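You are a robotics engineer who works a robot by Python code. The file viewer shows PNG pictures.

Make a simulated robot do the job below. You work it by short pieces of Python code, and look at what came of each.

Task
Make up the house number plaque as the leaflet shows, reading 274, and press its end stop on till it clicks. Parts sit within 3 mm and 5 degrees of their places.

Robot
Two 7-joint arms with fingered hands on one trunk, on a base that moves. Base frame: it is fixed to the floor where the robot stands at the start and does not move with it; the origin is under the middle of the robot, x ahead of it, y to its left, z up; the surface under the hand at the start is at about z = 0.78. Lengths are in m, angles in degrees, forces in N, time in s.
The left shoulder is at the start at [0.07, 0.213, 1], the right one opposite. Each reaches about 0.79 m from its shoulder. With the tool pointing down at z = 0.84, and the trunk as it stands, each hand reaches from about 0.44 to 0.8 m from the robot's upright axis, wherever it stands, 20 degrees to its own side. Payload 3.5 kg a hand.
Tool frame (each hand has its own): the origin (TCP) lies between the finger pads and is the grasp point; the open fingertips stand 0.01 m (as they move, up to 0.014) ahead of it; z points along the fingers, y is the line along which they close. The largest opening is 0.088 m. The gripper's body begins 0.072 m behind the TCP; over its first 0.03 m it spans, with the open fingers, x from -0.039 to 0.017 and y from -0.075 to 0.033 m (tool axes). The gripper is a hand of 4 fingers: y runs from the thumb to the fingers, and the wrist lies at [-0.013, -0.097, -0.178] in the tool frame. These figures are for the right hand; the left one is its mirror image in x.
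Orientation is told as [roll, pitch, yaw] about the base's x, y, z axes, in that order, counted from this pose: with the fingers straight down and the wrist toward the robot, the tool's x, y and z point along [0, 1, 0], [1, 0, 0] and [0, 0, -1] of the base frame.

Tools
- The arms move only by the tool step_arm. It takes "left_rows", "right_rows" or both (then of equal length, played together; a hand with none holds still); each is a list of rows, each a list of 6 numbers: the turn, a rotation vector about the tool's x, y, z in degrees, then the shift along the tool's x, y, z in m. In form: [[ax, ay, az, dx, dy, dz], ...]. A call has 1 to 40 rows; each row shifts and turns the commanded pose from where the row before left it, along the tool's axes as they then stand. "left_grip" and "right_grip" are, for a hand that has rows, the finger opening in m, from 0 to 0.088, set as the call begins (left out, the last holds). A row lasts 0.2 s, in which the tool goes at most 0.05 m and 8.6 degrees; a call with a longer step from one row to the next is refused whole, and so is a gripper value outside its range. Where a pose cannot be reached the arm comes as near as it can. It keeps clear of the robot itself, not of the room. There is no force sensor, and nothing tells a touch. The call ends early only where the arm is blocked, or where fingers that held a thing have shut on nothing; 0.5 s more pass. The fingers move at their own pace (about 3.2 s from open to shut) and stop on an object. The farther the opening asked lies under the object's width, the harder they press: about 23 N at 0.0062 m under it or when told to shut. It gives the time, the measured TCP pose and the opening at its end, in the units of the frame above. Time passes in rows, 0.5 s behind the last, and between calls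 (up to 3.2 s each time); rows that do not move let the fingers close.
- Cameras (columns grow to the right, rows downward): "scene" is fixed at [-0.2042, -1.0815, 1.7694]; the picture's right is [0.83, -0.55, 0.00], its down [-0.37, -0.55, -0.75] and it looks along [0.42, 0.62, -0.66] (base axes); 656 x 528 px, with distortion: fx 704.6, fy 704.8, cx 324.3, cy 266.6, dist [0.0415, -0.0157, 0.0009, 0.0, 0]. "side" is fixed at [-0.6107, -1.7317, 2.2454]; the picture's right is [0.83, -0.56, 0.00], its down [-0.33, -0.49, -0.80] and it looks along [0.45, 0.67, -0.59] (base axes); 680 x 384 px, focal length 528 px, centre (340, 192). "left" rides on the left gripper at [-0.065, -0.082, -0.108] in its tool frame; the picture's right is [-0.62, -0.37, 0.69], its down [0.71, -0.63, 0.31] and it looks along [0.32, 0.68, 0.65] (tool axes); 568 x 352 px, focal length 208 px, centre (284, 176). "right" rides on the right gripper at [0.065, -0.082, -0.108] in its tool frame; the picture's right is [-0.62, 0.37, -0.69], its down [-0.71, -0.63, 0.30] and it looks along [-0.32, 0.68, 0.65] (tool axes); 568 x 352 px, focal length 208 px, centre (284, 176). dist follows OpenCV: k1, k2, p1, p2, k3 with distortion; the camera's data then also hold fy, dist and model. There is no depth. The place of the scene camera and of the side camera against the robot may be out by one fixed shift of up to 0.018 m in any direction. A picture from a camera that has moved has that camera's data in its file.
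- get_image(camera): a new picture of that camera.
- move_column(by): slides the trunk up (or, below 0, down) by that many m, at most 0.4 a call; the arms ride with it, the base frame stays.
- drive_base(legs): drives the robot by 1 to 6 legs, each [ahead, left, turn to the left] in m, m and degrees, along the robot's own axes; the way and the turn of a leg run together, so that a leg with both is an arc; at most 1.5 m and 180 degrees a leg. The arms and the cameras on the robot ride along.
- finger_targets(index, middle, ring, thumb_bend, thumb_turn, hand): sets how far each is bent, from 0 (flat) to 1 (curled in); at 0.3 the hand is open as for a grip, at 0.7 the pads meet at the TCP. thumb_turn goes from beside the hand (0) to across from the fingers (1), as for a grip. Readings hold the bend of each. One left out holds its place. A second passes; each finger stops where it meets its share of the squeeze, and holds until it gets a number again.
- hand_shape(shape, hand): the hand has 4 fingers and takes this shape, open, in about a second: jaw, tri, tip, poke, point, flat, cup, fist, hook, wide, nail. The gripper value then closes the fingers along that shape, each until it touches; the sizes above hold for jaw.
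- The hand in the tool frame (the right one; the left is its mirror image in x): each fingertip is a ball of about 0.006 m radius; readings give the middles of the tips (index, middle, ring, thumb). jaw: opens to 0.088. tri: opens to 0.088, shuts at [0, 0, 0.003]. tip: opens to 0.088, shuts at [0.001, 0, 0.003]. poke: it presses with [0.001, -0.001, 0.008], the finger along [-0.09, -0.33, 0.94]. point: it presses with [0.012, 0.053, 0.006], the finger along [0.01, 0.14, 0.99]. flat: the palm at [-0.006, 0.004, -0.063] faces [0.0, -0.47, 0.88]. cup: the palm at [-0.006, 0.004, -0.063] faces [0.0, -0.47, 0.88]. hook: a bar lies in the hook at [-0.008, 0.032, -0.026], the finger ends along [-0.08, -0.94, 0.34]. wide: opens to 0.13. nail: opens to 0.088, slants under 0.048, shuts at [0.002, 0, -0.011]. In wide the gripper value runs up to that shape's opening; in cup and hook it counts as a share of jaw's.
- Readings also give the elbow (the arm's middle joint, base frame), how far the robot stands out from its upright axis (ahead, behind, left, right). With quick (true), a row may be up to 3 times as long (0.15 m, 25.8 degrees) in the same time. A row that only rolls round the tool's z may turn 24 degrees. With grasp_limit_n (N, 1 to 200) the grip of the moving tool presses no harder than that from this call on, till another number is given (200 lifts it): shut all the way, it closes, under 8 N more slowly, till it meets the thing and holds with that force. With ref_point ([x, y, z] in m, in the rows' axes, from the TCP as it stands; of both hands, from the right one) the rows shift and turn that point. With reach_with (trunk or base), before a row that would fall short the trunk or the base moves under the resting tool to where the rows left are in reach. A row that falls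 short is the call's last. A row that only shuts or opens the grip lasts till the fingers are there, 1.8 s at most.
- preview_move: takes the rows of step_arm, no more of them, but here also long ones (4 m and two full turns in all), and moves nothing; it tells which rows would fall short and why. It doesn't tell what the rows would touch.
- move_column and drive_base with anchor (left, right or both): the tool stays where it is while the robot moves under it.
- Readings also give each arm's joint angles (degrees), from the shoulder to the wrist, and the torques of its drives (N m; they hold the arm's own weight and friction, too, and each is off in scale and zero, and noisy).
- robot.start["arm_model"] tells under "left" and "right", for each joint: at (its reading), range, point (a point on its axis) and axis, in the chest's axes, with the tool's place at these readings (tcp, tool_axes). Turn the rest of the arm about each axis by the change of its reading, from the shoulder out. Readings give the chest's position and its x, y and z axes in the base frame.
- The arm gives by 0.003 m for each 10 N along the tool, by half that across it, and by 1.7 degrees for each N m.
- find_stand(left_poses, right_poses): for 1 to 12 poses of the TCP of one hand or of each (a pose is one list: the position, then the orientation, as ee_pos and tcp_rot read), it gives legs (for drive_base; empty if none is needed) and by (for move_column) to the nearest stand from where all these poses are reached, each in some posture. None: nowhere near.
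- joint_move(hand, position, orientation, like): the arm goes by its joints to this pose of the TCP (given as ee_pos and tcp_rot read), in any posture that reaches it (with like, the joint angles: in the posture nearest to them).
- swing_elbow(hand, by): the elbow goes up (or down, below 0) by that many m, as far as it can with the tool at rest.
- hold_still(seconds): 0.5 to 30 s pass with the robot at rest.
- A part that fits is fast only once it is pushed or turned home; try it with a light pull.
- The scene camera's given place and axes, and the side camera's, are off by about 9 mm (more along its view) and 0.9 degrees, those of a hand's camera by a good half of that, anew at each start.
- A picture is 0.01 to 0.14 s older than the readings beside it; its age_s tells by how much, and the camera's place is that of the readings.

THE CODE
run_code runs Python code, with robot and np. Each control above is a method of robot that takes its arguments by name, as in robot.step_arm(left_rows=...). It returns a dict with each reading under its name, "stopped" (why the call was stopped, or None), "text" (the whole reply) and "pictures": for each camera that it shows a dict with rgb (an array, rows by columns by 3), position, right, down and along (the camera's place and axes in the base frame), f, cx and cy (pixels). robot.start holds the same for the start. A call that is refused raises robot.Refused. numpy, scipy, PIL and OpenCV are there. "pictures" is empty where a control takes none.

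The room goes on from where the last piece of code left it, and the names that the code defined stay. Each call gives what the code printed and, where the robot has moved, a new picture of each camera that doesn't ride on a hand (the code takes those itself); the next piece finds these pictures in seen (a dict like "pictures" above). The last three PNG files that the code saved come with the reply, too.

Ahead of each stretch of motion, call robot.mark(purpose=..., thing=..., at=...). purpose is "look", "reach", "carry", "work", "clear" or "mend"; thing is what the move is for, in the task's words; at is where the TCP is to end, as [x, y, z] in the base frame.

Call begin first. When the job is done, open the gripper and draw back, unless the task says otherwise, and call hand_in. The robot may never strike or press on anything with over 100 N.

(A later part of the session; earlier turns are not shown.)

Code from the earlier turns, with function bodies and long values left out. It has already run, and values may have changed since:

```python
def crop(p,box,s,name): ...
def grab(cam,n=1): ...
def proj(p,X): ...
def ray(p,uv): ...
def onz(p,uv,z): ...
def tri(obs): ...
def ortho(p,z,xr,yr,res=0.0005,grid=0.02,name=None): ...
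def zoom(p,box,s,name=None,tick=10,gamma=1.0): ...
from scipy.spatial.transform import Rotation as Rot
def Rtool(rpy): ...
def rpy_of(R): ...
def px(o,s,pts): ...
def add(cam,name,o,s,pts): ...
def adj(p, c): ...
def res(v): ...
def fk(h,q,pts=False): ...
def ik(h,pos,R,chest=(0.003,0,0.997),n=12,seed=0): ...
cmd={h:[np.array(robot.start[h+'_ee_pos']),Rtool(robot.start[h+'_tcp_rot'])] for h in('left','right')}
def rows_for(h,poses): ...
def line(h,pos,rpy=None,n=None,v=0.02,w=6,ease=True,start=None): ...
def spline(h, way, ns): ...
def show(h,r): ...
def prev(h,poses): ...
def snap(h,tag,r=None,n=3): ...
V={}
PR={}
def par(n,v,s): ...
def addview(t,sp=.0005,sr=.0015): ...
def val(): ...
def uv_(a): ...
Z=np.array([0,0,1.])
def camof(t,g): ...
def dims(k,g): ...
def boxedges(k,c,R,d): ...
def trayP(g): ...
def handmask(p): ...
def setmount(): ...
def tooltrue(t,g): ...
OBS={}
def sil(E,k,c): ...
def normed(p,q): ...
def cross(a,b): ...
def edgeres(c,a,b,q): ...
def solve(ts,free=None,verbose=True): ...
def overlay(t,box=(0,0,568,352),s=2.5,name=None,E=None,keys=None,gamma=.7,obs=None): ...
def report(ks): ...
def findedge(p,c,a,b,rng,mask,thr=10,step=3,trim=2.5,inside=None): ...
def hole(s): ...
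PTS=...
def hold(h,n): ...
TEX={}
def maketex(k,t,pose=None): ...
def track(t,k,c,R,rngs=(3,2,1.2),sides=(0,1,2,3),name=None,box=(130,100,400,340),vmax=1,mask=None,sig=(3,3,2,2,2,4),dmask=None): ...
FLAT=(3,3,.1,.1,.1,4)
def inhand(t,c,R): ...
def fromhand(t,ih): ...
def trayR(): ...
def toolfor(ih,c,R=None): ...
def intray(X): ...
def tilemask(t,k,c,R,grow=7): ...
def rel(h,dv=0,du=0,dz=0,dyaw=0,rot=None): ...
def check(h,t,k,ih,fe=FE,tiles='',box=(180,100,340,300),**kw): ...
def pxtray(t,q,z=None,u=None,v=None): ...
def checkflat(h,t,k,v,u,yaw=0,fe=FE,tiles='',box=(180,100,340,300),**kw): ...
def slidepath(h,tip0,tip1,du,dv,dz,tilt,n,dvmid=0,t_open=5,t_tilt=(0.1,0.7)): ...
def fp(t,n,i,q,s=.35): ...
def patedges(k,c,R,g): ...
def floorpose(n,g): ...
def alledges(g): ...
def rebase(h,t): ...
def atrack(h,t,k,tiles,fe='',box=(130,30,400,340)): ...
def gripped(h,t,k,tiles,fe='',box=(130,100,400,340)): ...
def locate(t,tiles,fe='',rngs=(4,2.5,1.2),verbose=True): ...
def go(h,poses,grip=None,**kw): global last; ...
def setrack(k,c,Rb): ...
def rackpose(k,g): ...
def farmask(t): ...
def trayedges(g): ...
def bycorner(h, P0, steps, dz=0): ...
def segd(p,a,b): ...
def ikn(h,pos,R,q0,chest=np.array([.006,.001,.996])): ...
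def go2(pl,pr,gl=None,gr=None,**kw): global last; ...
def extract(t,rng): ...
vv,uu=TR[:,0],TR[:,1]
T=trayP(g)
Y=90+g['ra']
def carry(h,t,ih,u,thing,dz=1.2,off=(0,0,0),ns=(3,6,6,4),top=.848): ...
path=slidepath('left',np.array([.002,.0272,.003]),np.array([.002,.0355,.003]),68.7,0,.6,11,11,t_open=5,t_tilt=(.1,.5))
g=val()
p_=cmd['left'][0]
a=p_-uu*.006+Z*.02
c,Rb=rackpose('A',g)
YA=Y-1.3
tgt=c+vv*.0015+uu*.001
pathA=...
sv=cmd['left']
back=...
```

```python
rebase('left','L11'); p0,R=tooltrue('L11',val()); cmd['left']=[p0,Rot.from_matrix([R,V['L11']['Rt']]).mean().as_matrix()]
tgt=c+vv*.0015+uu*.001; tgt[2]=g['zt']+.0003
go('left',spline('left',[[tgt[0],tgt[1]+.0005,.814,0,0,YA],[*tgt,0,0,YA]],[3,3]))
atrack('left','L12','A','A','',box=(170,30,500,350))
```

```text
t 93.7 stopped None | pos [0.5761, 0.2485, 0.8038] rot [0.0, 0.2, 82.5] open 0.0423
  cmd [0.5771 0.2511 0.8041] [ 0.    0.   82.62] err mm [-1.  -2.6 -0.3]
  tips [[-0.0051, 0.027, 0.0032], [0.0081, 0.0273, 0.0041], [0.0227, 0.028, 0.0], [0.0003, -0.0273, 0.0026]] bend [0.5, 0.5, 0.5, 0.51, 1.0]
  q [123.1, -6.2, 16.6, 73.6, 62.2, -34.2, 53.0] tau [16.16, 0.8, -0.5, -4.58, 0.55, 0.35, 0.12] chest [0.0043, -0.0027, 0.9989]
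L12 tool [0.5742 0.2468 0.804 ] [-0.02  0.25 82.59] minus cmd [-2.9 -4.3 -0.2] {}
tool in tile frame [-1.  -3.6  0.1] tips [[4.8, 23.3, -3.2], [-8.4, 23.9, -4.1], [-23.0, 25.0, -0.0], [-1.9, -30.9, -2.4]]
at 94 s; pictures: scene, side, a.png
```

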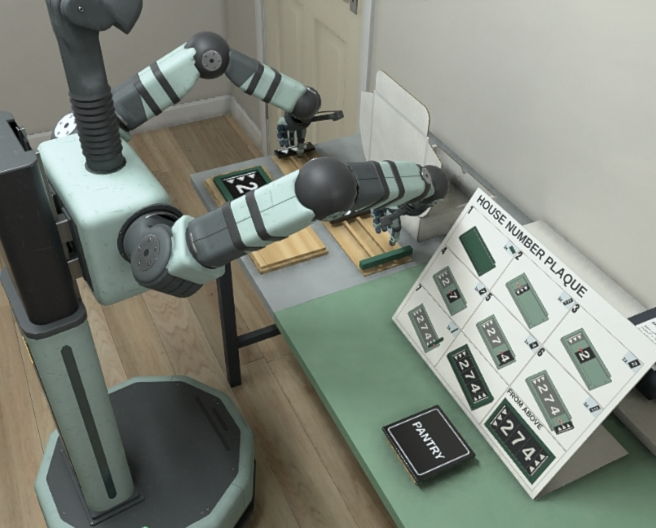

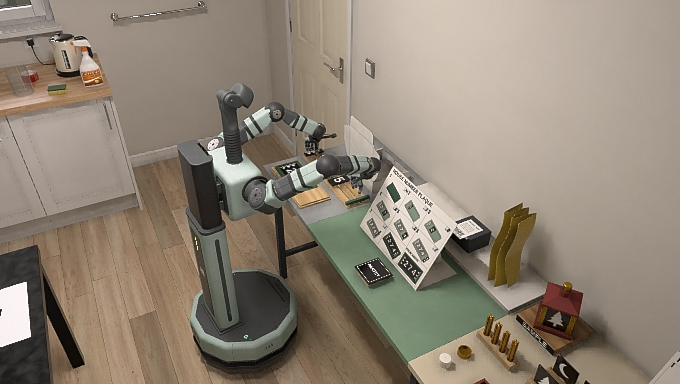

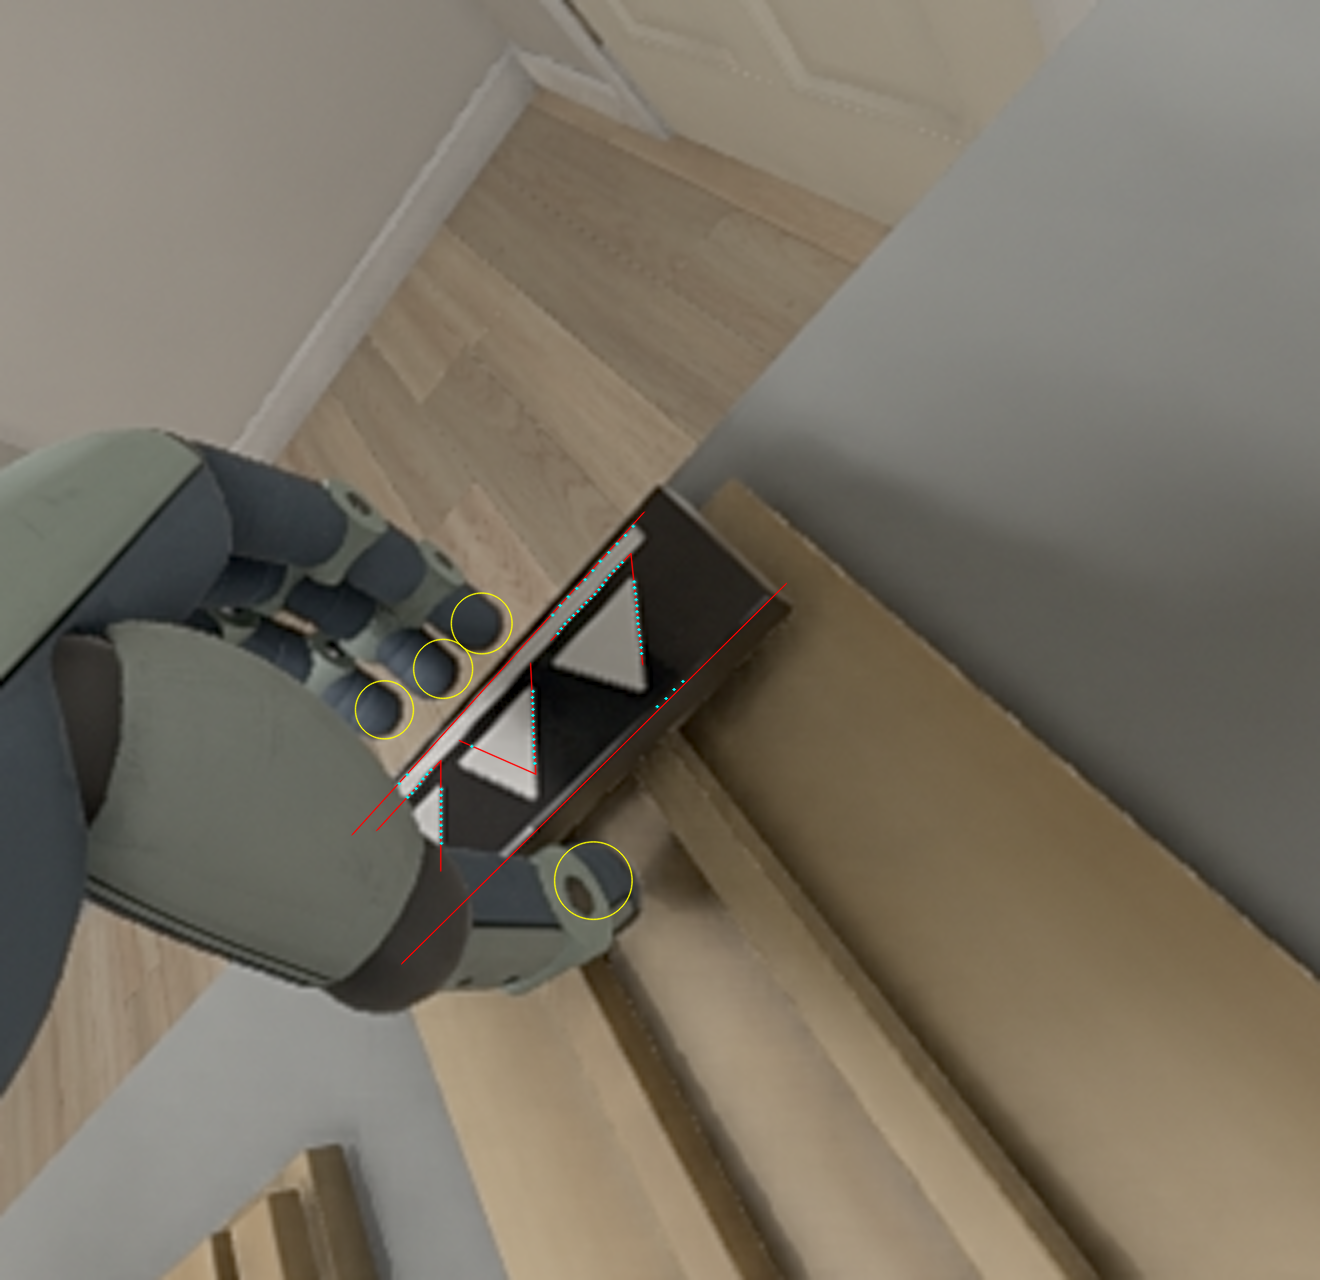

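```python
n0=len(PTS)
for key,i,q in [(('A','p',9),1,(648,693)),(('A','p',6),1,(539,801)),(('A','p',8),1,(635,575)),(('A','p',8),0,(551,661))]:
    PTS.append(('L12',(lambda g,E,key=key,i=i:E[key][i]),np.array(px((170,30),4,[q])[0]),.4))
addview('L12',.0007,.002); OBS['L12']={}; solve(['L12'],[f'L12_{i}' for i in range(6)]); del PTS[n0:]
LS=['L0','L4','L5','L7','L10','L11','L12']
for rng in(1.8,1.2):
    for t in LS: extract(t,rng)
    solve(LS,[f'left{i}' for i in range(6)]+[f'{t}_{i}' for t in LS for i in range(6)]+['Au','Av','Aa'])
report([f'left{i}' for i in range(6)]); c,Rb=rackpose('A',val())
for t in LS:
    p0,R=tooltrue(t,val()); print(t,'true-read',np.round((p0-V[t]['tcp'])*1000,1),np.round(rpy_of(R),2),np.round([PR[f'{t}_{i}'][0]*1000 for i in range(6)],1))
print('tool in tile frame',np.round((p0-c)@Rb*1000,1),'tips',np.round((p0+V[t]['tips']@R.T-c)@Rb*1000,1).tolist()); overlay('L12',(220,120,400,320),6,'a.png');
```

```text
cost 10.8 14
cost 148.8 2563
cost 131.6 2536
left0=-0.0059(0.0003), left1=-0.0010(0.0003), left2=0.0041(0.0003), left3=-0.0088(0.0010), left4=0.0048(0.0010), left5=-0.0025(0.0009)
L0 true-read [-0.3  0.9  1. ] [0.14 0.1  0.08] [ 0.2  0.3  0.3 -0.8 -0.9  0.6]
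L4 true-read [-1.3  1.7  0.2] [  0.33  -0.17 -97.16] [ 0.2  0.1 -1.1 -2.7 -2.   2.2]
L5 true-read [-1.   1.1 -0.5] [  0.14  -0.13 -97.09] [-0.7  1.1 -1.4 -2.9  2.1  0.1]
L7 true-read [ 0.6 -0.2  0.6] [ -0.03   0.05 -98.55] [-0.8  0.6  0.4 -0.3  0.9  0.2]
L10 true-read [-0.   0.4 -0.5] [ -0.07  10.46 -97.91] [ 0.3  0.9  1.6  3.5  0.6 -1.4]
L11 true-read [2.4 0.8 0.6] [ 0.24 -0.63 82.48] [ 0.2 -1.2  0.3  1.2  0.3 -1.2]
L12 true-read [0.8 0.9 0.5] [-0.14  0.14 82.52] [ 0.2 -2.1 -0.2  1.6  0.3 -1.3]
tool in tile frame [ 1.6 -0.6  0.4] tips [[7.4, 26.3, -2.8], [-5.8, 26.9, -3.8], [-20.4, 28.0, 0.3], [0.6, -27.9, -2.1]]
at 94 s; pictures: a.png
```

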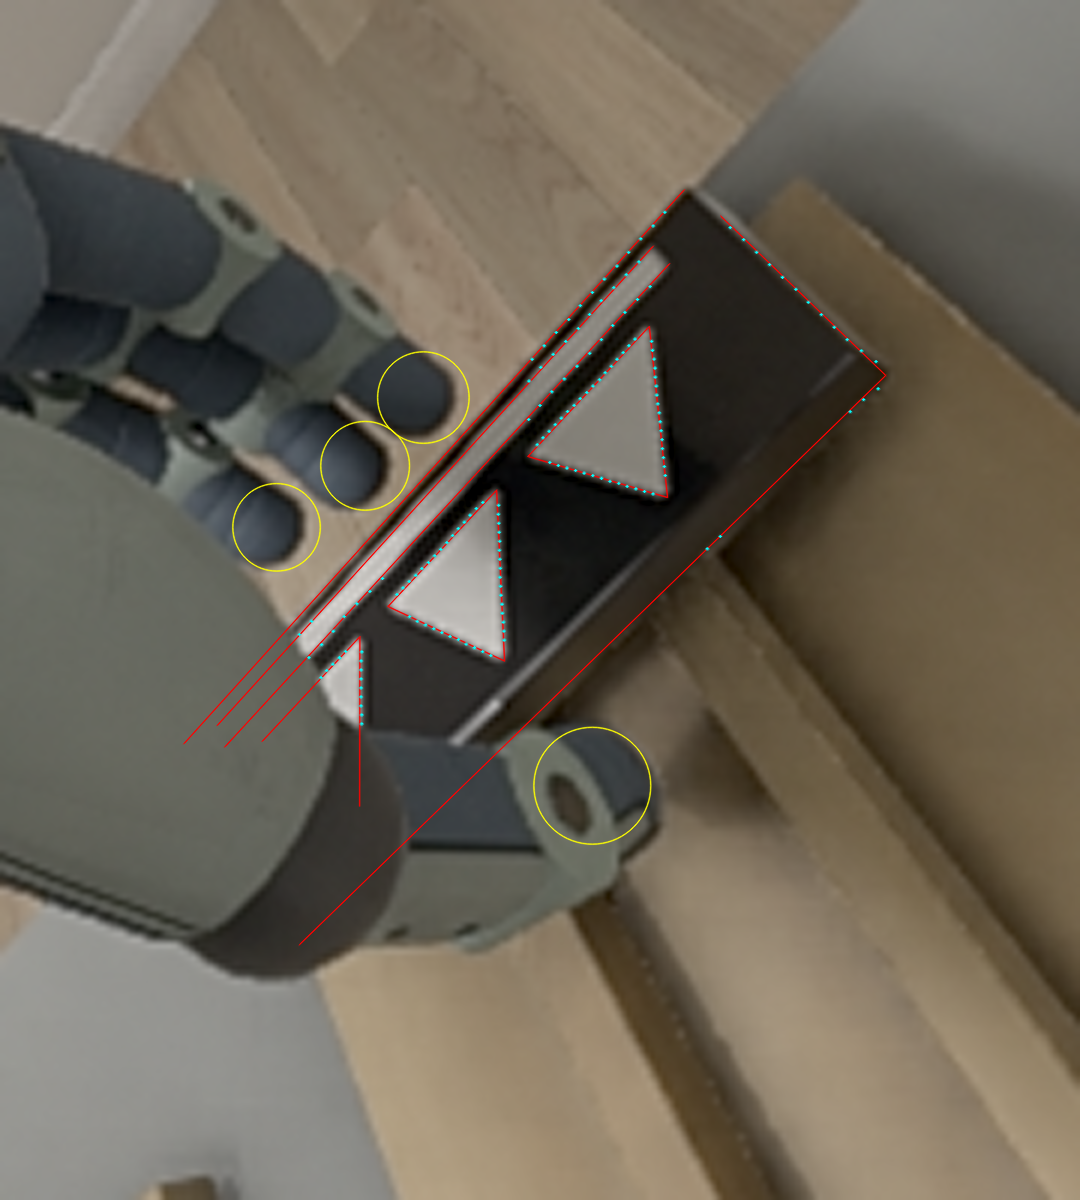

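```python
Ep=patedges('A',np.zeros(3),np.eye(3),val()); P_=[];N=[]
for k,(a,b,_) in Ep.items():
    L_=np.linalg.norm(b-a); d=(b-a)/L_; n=np.cross(Z,d)*(1 if k[2]==0 else -1)
    for s in np.arange(.002,L_-.0015,.0016 if k[2]>1 else .003): P_.append(a+d*s);N.append(n)
TEX['A']=TEX['B']=(np.array(P_),np.array(N))
track('L12','A',c,Rb,sides=())
go('left',[rel('left',0,1,-1.8)]*5,grip=0.0,grasp_limit_n=10)
snap('left','L13'); addview('L13')
for i in range(6): PR[f'L13_{i}'][0]=PR[f'L12_{i}'][0]
c_,R_=track('L13','A',c,Rb,sides=(),rngs=(3,3,2,1.2),sig=(3,3,1,.2,.2,4),name='a.png',box=(200,100,420,340))
p0,R=tooltrue('L13',val()); print('tool in tile frame',np.round((p0-c_)@R_*1000,1),'tips',np.round((p0+V['L13']['tips']@R.T-c_)@R_*1000,1).tolist()); ih=inhand('L13',c_,R_)
```

```text
L12 A centre [0.5755 0.2501 0.804 ] euler [-0.55 -0.15 -6.03] d [ 0.11 -0.1   0.19 -0.55 -0.15 -0.02 -0.15] sd [0.27 0.46 0.58 0.81 0.64 0.5 ] med 0.11 105
t 95.2 stopped None | pos [0.5759, 0.2497, 0.8014] rot [0.0, 0.2, 82.5] open 0.0252
  cmd [0.5772 0.2521 0.8023] [ 0.    0.   82.62] err mm [-1.3 -2.4 -0.9]
  tips [[-0.005, 0.0181, 0.0025], [0.0097, 0.0168, 0.0032], [0.0234, 0.0146, -0.0002], [-0.0008, -0.0203, 0.003]] bend [0.59, 0.6, 0.62, 0.58, 1.0]
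  q [122.9, -6.0, 16.6, 73.8, 62.0, -33.9, 53.1] tau [16.14, 0.61, 0.15, -4.36, 0.55, 0.42, 0.07] chest [0.0044, -0.0027, 0.9989]
L13 A centre [0.5756 0.2508 0.8047] euler [ 0.   -0.   -1.54] d [ 0.24  0.63  0.88  0.   -0.    4.46 -0.12] sd [0.18 0.38 0.49 0.2  0.2  0.39] med 0.16 62
tool in tile frame [ 1.2  0.8 -1.6] tips [[8.0, 18.3, -4.1], [-6.8, 18.5, -4.9], [-20.6, 17.8, -1.5], [-0.1, -19.5, -4.5]]
at 95 s; pictures: scene, side, a.png
```

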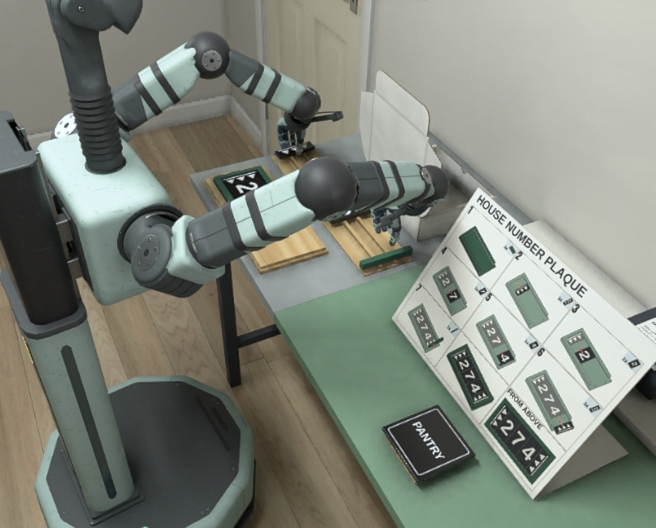

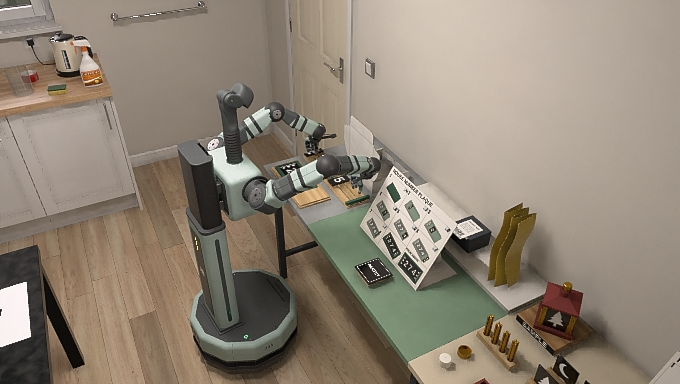

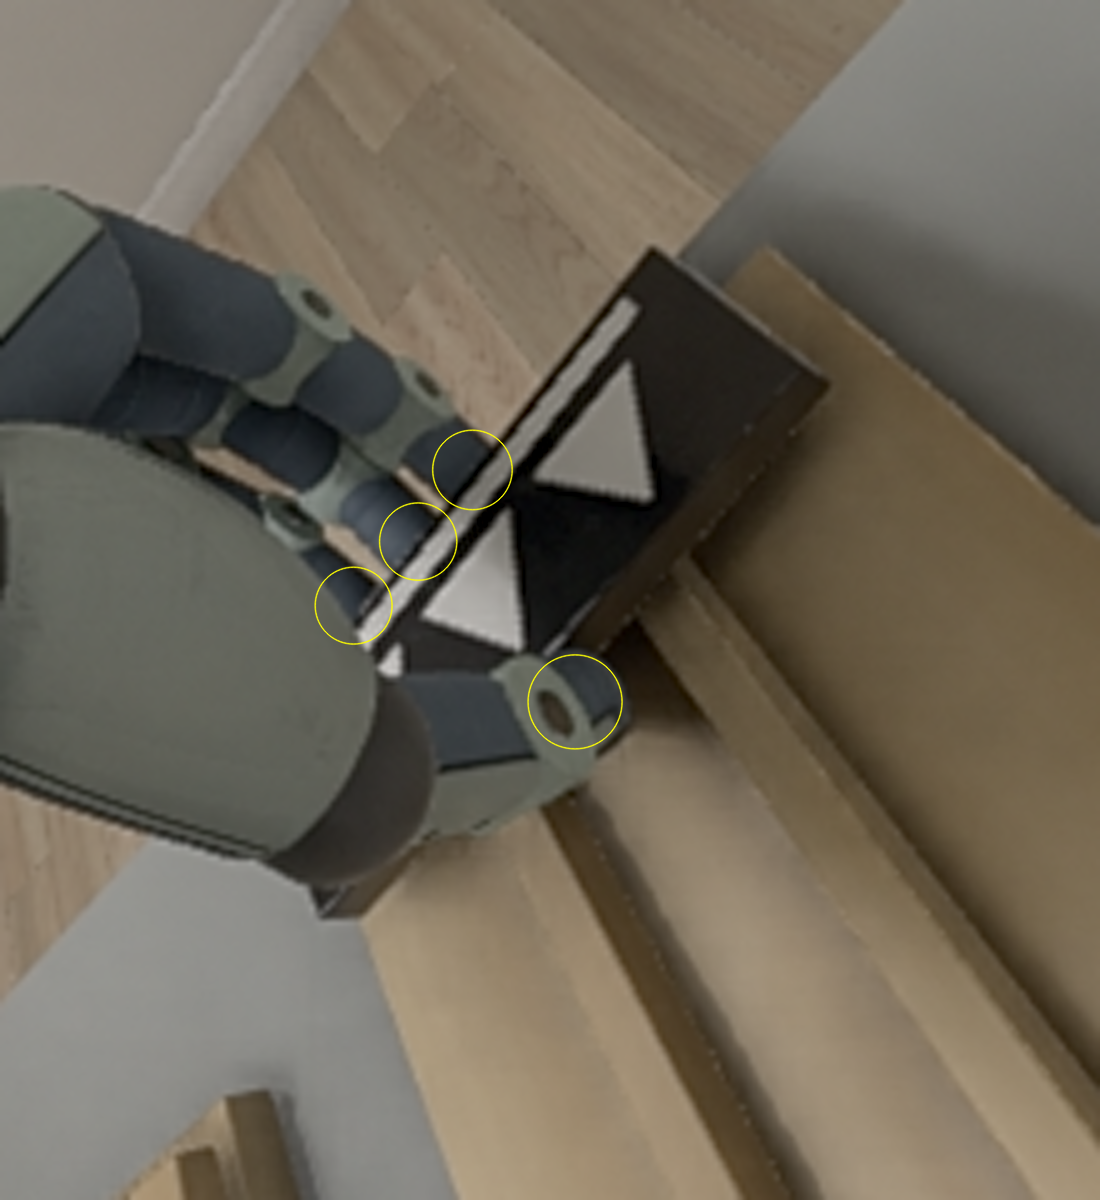

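```python
R180=Rot.from_euler('z',180,degrees=True).as_matrix()
rebase('left','L13'); pt,Rt=toolfor(ih,T(-.011,0,.008+.013),trayR()@R180); e=rpy_of(Rt); p_=cmd['left'][0]; e0=rpy_of(cmd['left'][1]); print(pt,e,e0)
path=spline('left',[[p_[0],p_[1],p_[2]+.018,0,0,e0[2]-.5],[.535,.2,.86,0,0,22],[.43,.05,.86,0,0,-62],[pt[0]+.006,pt[1]+.003,pt[2]+.02,0,0,e[2]+4],[*pt,0,0,e[2]]],[3,11,12,7,4])
prev('left',path); robot.mark(purpose='carry',thing='second border tile',at=pt.tolist()); go('left',path)
FL_='front lipinn outfootn apend apsiden lipinf lipoutf'
c_,R_=check('left','L14','A',ih,fe=FL_,box=(170,30,568,352),sides=(1,),rngs=(3,3,2,1.2))
```

```text
[ 0.37327327 -0.02755844  0.81892638] [  -0.16098267    0.27128147 -101.88905684] [-0.08098919  0.1846214  82.56724009]
max step 7.5 0.018 37
every row is in reach
left fingertips at the last pose, as now bent (base frame): [[0.363, -0.047, 0.814], [0.377, -0.049, 0.814], [0.391, -0.049, 0.817], [0.375, -0.01, 0.814]]
t 102.9 stopped None | pos [0.3715, -0.0302, 0.8163] rot [0.2, 0.1, -101.9] open 0.0243
  cmd [ 0.3733 -0.0276  0.8189] [   0.      0.   -101.89] err mm [-1.8 -2.6 -2.6]
  tips [[-0.0035, 0.0173, 0.0034], [0.0083, 0.0165, 0.0045], [0.023, 0.016, 0.0002], [0.0, -0.0207, 0.0024]] bend [0.6, 0.6, 0.61, 0.56, 1.0]
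  q [137.5, 8.9, 34.6, 115.6, -8.5, -23.6, -77.5] tau [12.11, 2.0, 3.27, -2.56, -0.87, 0.15, 0.13] chest [0.0039, -0.0028, 0.9989]
L14 tool [ 0.3716 -0.0321  0.8153] [   0.18    0.25 -101.87] minus cmd [-1.7 -4.5 -3.6] {'front': 18, 'lipinn': 73, 'outfootn': 64, 'apend': 25, 'apsiden': 86, 'lipoutf': 11}
tips [[-7.6, -33.3, 12.3], [4.2, -33.7, 11.3], [18.9, -34.8, 15.6], [-0.3, 4.1, 13.5]]
L14 A centre [ 0.3735 -0.0307  0.8175] euler [ -0.74   0.08 171.56] d [ 0.73  0.68  0.65 -0.79 -0.24 -2.45 -0.09] sd [0.26 0.58 0.61 1.17 0.98 0.51] med 0.18 64
centre [ -0.6 -14.9  18. ] rot in tray [ -0.74   0.08 177.57] corners [[-51.0, -27.4, 17.8], [-49.8, 1.8, 18.1], [49.8, -2.4, 18.3], [48.6, -31.6, 17.9]]
at 103 s; pictures: scene, side, a.png
```

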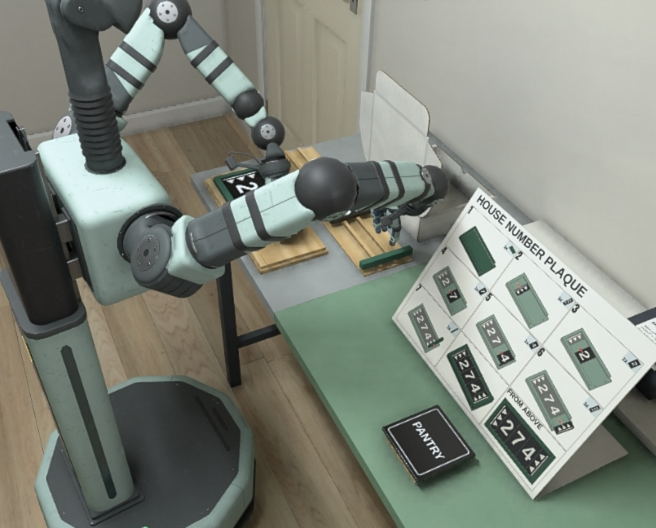

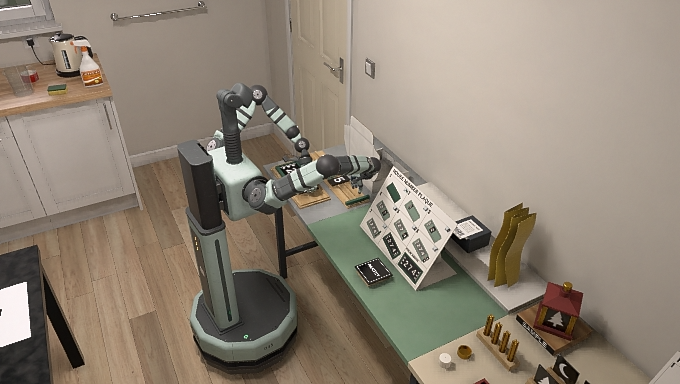

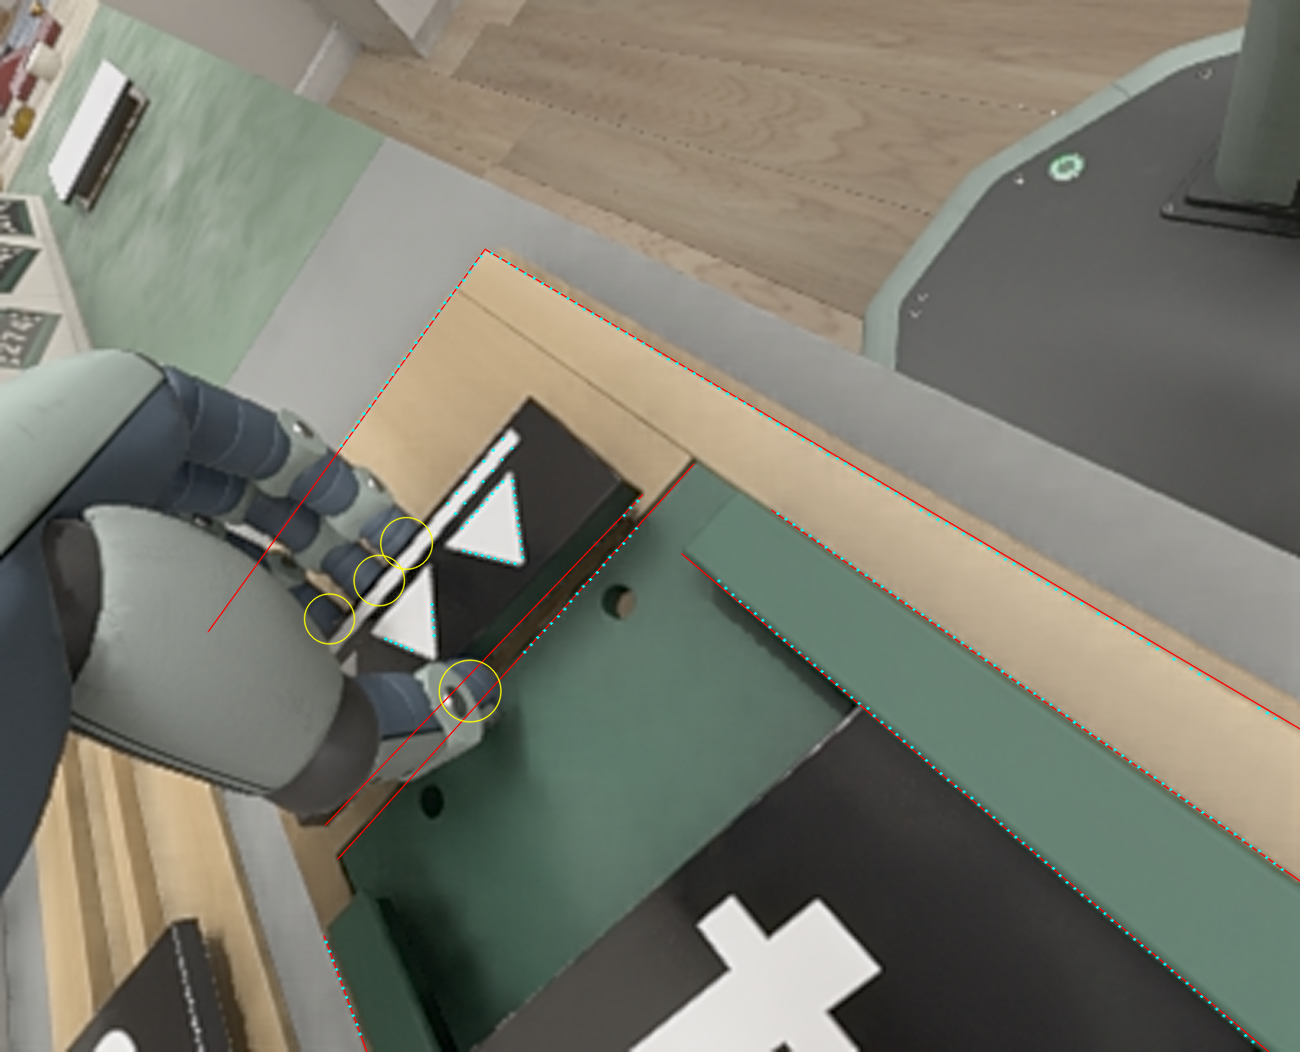

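```python
ps=[rel('left',.4,4,-2,.8),rel('left',.7,8,-4,1.6),rel('left',.8,10,-5.3,2.0)]
robot.mark(purpose='carry',thing='second border tile',at=ps[-1][0].tolist())
go('left',ps)
go('left',hold('left',2),grip=0.034)
go('left',hold('left',3),grip=0.0,grasp_limit_n=8)
c_,R_=checkflat('left','L15','A',0,-5,yaw=180,fe=FL_,box=(170,30,568,352),sides=(1,),rngs=(3,3,2,1.2))
c2,_=track('L15','A',c_,R_,sides=(1,)); print('free',intray(c2))
snap('right','R31'); locate('R31','15E','lipinf lipendf apsidef apend')
E=alledges(val()); E.update(boxedges('A',c_,R_,dims('A',val())))
overlay('R31',(205,35,275,95),16,'b.png',E=E,keys=[('A','t',2),('A','t',1),('A','t',3),('A','b',3),('F','wallfootf'),('F','lipendf')],obs={})
overlay('L15',(310,130,410,230),12,'c.png',E=E,keys=[('A','t',0),('A','t',1),('A','t',3),('A','b',1),('F','wallfootn'),('F','lipendn'),('F','lipinn'),('F','front')],obs={});
```

```text
t 103.8 stopped None | pos [0.3727, -0.02, 0.811] rot [0.1, 0.2, -99.9] open 0.0243
  cmd [ 0.3751 -0.0177  0.8136] [  0.     0.   -99.89] err mm [-2.4 -2.3 -2.6]
  tips [[-0.0035, 0.0173, 0.0034], [0.0083, 0.0165, 0.0045], [0.023, 0.016, 0.0002], [0.0, -0.0207, 0.0024]] bend [0.6, 0.6, 0.61, 0.56, 1.0]
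  q [137.5, 10.1, 33.2, 116.9, -8.3, -22.2, -77.8] tau [12.44, 2.02, 2.95, -3.04, -0.95, 0.03, 0.05] chest [0.0038, -0.0027, 0.9989]
t 105.3 stopped None | pos [0.3729, -0.02, 0.81] rot [0.1, 0.2, -100.0] open 0.0338
  cmd [ 0.3751 -0.0177  0.8136] [  0.     0.   -99.89] err mm [-2.2 -2.3 -3.6]
  tips [[-0.0041, 0.0228, 0.0026], [0.0101, 0.0228, 0.0028], [0.0228, 0.0234, -0.0002], [0.0005, -0.0238, 0.0029]] bend [0.54, 0.54, 0.55, 0.55, 1.0]
  q [137.4, 10.0, 33.2, 116.8, -8.4, -22.2, -77.9] tau [12.15, 1.78, 2.82, -3.18, -0.8, 0.1, 0.12] chest [0.0038, -0.0027, 0.9989]
t 106.9 stopped None | pos [0.374, -0.0194, 0.813] rot [0.1, 0.2, -100.0] open 0.023
  cmd [ 0.3751 -0.0177  0.8136] [  0.     0.   -99.89] err mm [-1.1 -1.7 -0.6]
  tips [[-0.0049, 0.0174, 0.003], [0.0102, 0.0165, 0.0035], [0.0228, 0.0125, -0.0003], [0.0001, -0.0201, 0.0026]] bend [0.59, 0.6, 0.64, 0.59, 1.0]
  q [137.6, 10.1, 33.2, 116.8, -8.4, -22.3, -77.8] tau [11.53, 1.1, 2.39, -2.47, -0.57, 0.06, 0.08] chest [0.0031, -0.0003, 0.9998]
L15 tool [ 0.3735 -0.0202  0.8119] [  0.17   0.38 -99.94] minus cmd [-1.6 -2.5 -1.7] {'front': 3, 'lipinn': 75, 'outfootn': 73, 'apend': 26, 'apsiden': 96, 'lipinf': 12, 'lipoutf': 18}
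tips [[-7.8, -21.5, 9.3], [7.4, -21.6, 8.9], [20.2, -18.5, 12.8], [-0.2, 15.6, 10.0]]
L15 A centre [ 0.3759 -0.0192  0.8075] euler [  0.02  -0.02 174.51] d [ 0.79  1.7   0.06  0.02 -0.02  0.52 -0.16] sd [0.08 0.17 0.1  0.1  0.1  0.33] med 0.32 87
centre [ 0.6 -3.2  8.1] rot in tray [   0.02   -0.02 -179.48] corners [[-49.1, -18.3, 8.1], [-49.3, 10.9, 8.1], [50.3, 11.8, 8.0], [50.6, -17.4, 8.0]]
L15 A centre [ 0.3753 -0.0179  0.8092] euler [  0.24  -1.44 173.69] d [-0.61  1.29  1.66  0.21 -1.42 -0.81 -0.06] sd [0.21 0.39 0.52 1.14 0.67 0.4 ] med 0.2 87
free [-0.1 -2.   9.7]
R31 tool [ 0.5223 -0.2057  0.8614] [ 0.15 -0.03 85.13] minus cmd [ 1.3 -1.7 -0.6] {'lipinf': 17, 'lipendf': 5, 'apsidef': 17, 'apend': 45}
at 107 s; pictures: scene, side, a.png, b.png, c.png
```

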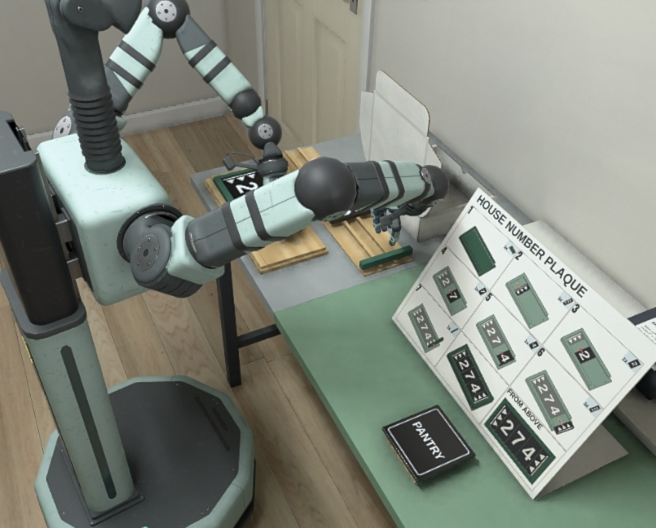

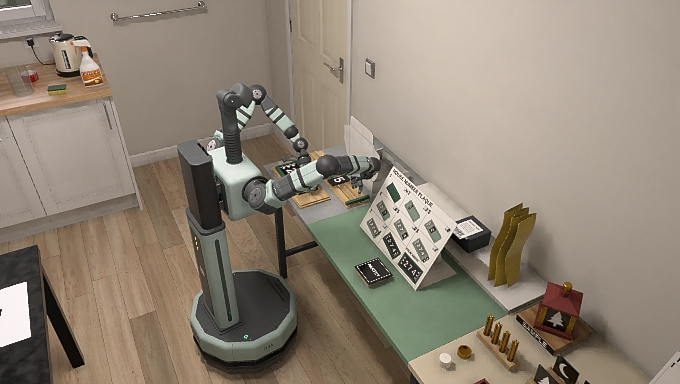

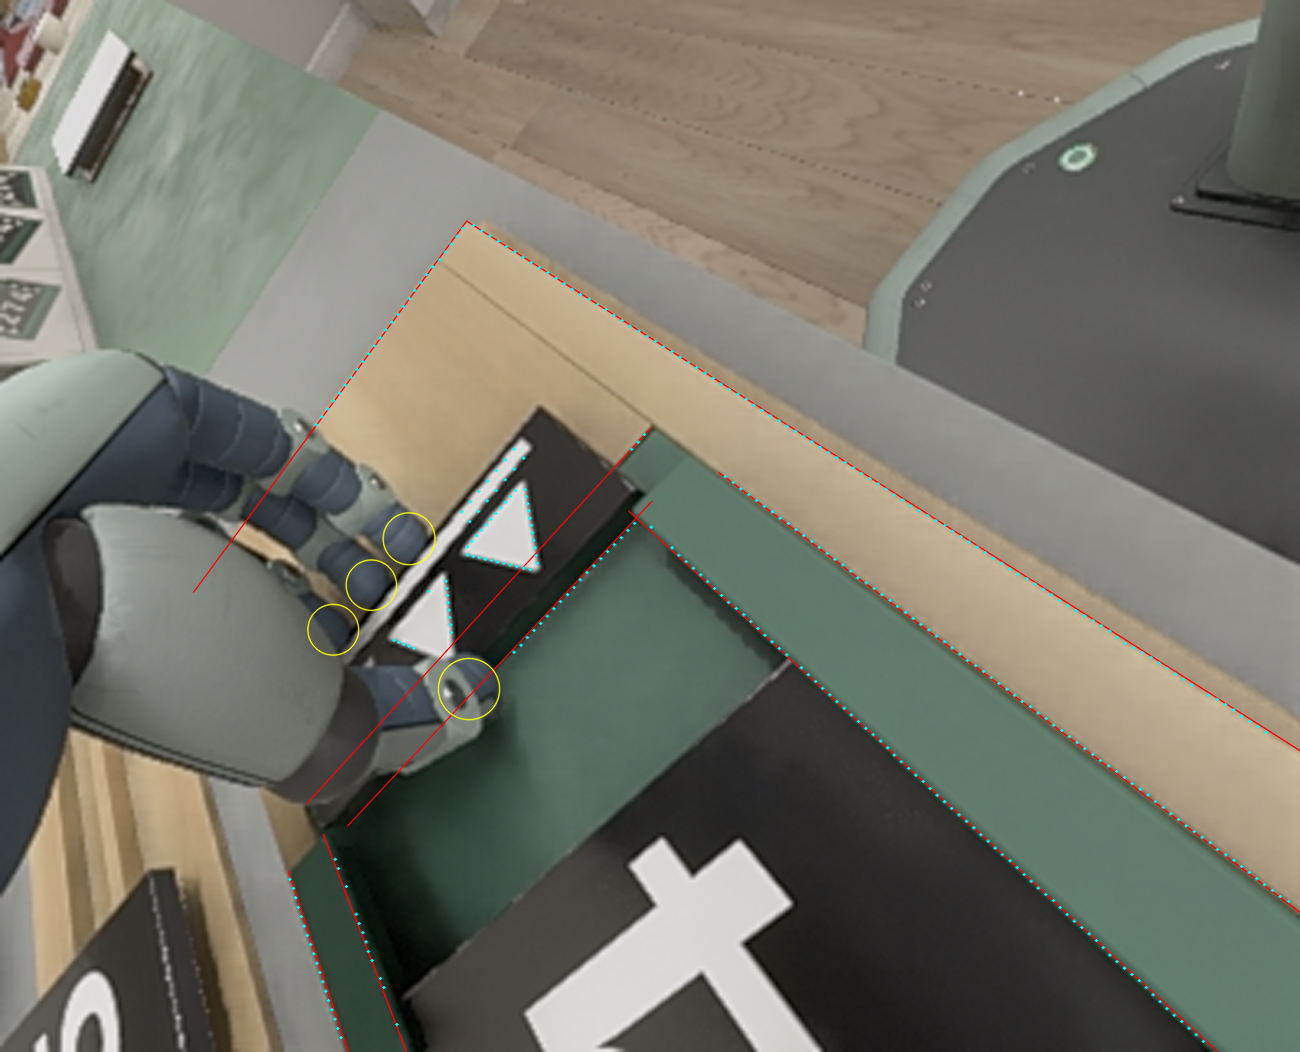

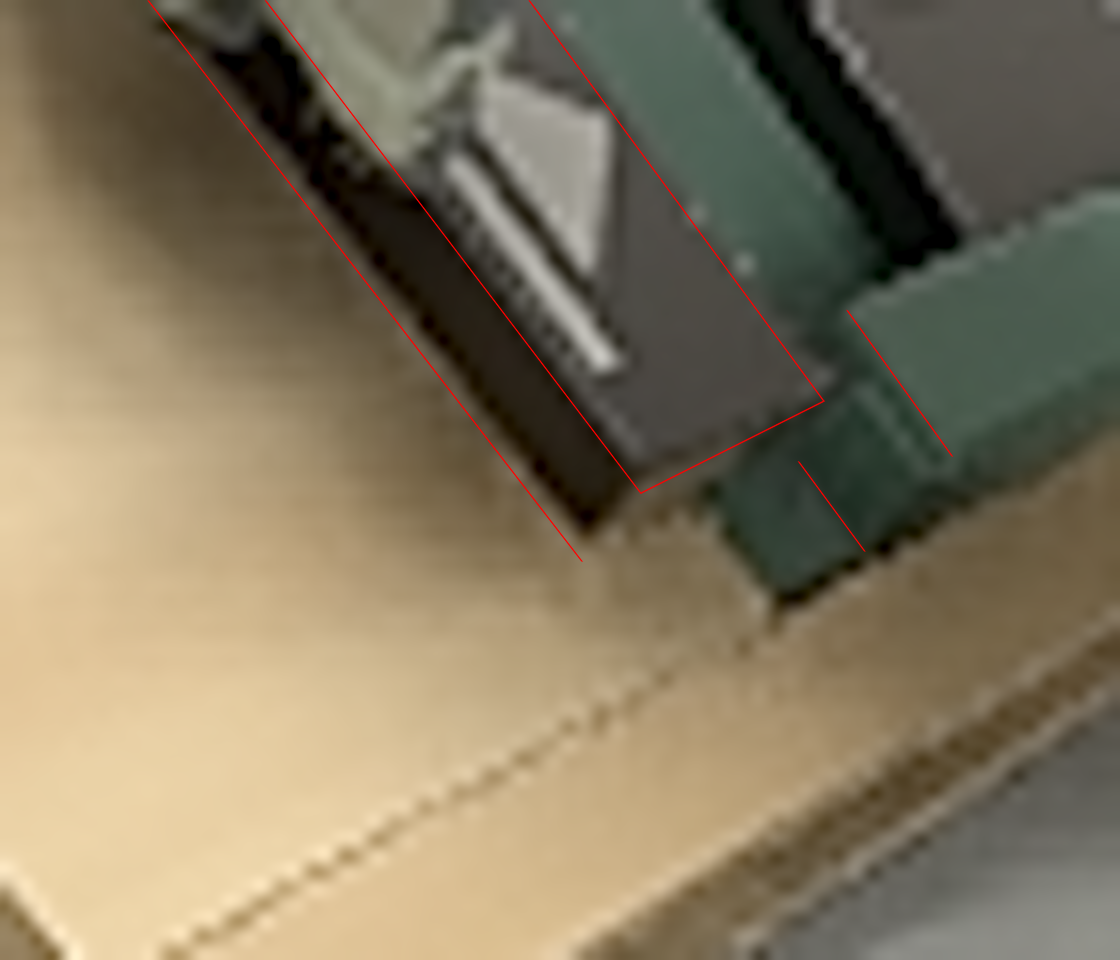

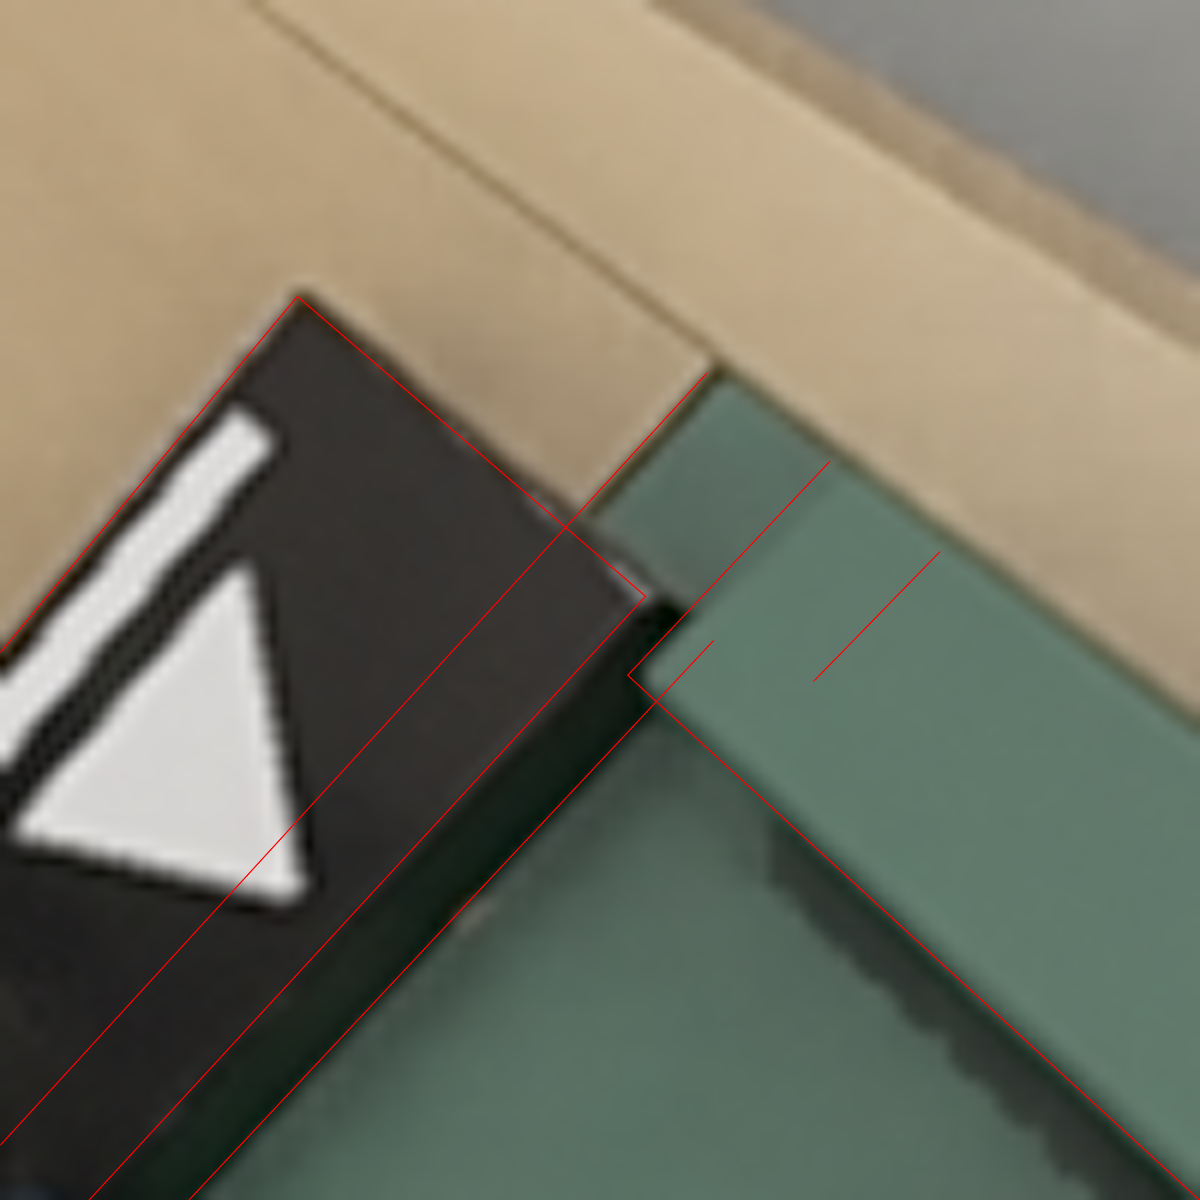

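```python
st=[(-49.5,14,-1.0),(-49.5,17.8,-2.4),(-50.3,19.5,-2.4),(-50.3,22,-1.5),(-50,25,-.5),(-50,28,0)]
ps=bycorner('left',T(.0112,-.0497,.008),[(v+49.7,u-11.2,y-.3) for v,u,y in st],dz=0)
robot.mark(purpose='work',thing='second border tile',at=ps[-1][0].tolist())
go('left',ps)
c_,R_=checkflat('left','L16','A',0,13.3,yaw=180,fe=FL_,box=(170,30,568,352),sides=(1,),rngs=(3,3,2,1.2))
snap('right','R32'); zoom(V['R32'],(170,0,300,100),9,'b.png',gamma=.7);
```

```text
t 108.5 stopped None | pos [0.3749, -0.0044, 0.8118] rot [-0.2, -0.3, -100.4] open 0.0244
  cmd [ 0.3765 -0.0012  0.8136] [   0.      0.   -100.19] err mm [-1.6 -3.2 -1.8]
  tips [[-0.0049, 0.0174, 0.003], [0.0102, 0.0165, 0.0035], [0.0239, 0.0132, 0.0008], [-0.0004, -0.0183, 0.0015]] bend [0.59, 0.6, 0.64, 0.58, 1.0]
  q [138.1, 12.4, 31.1, 117.8, -9.0, -23.6, -80.2] tau [11.46, 0.97, 1.48, -1.6, 0.02, -0.1, 0.07] chest [0.003, -0.0006, 0.9998]
L16 tool [ 0.3744 -0.0042  0.8123] [  -0.04   -0.15 -100.27] minus cmd [-2.1 -3.  -1.3] {'front': 3, 'lipinn': 76, 'outfootn': 81, 'apend': 25, 'apsiden': 102, 'lipinf': 17, 'lipoutf': 20}
tips [[-8.6, -5.5, 9.8], [6.5, -5.7, 9.3], [20.4, -3.4, 12.0], [-1.5, 29.8, 11.3]]
L16 A centre [ 0.3769 -0.0038  0.8075] euler [  0.02  -0.02 173.91] d [-0.13 -1.15  0.05  0.02 -0.02 -0.08 -0.14] sd [0.08 0.19 0.1  0.1  0.1  0.36] med 0.3 82
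centre [-0.  12.1  8.1] rot in tray [  0.02  -0.02 179.92] corners [[-49.9, -2.4, 8.1], [-49.8, 26.8, 8.1], [49.8, 26.7, 8.0], [49.8, -2.5, 8.0]]
at 109 s; pictures: scene, side, a.png, b.png
```

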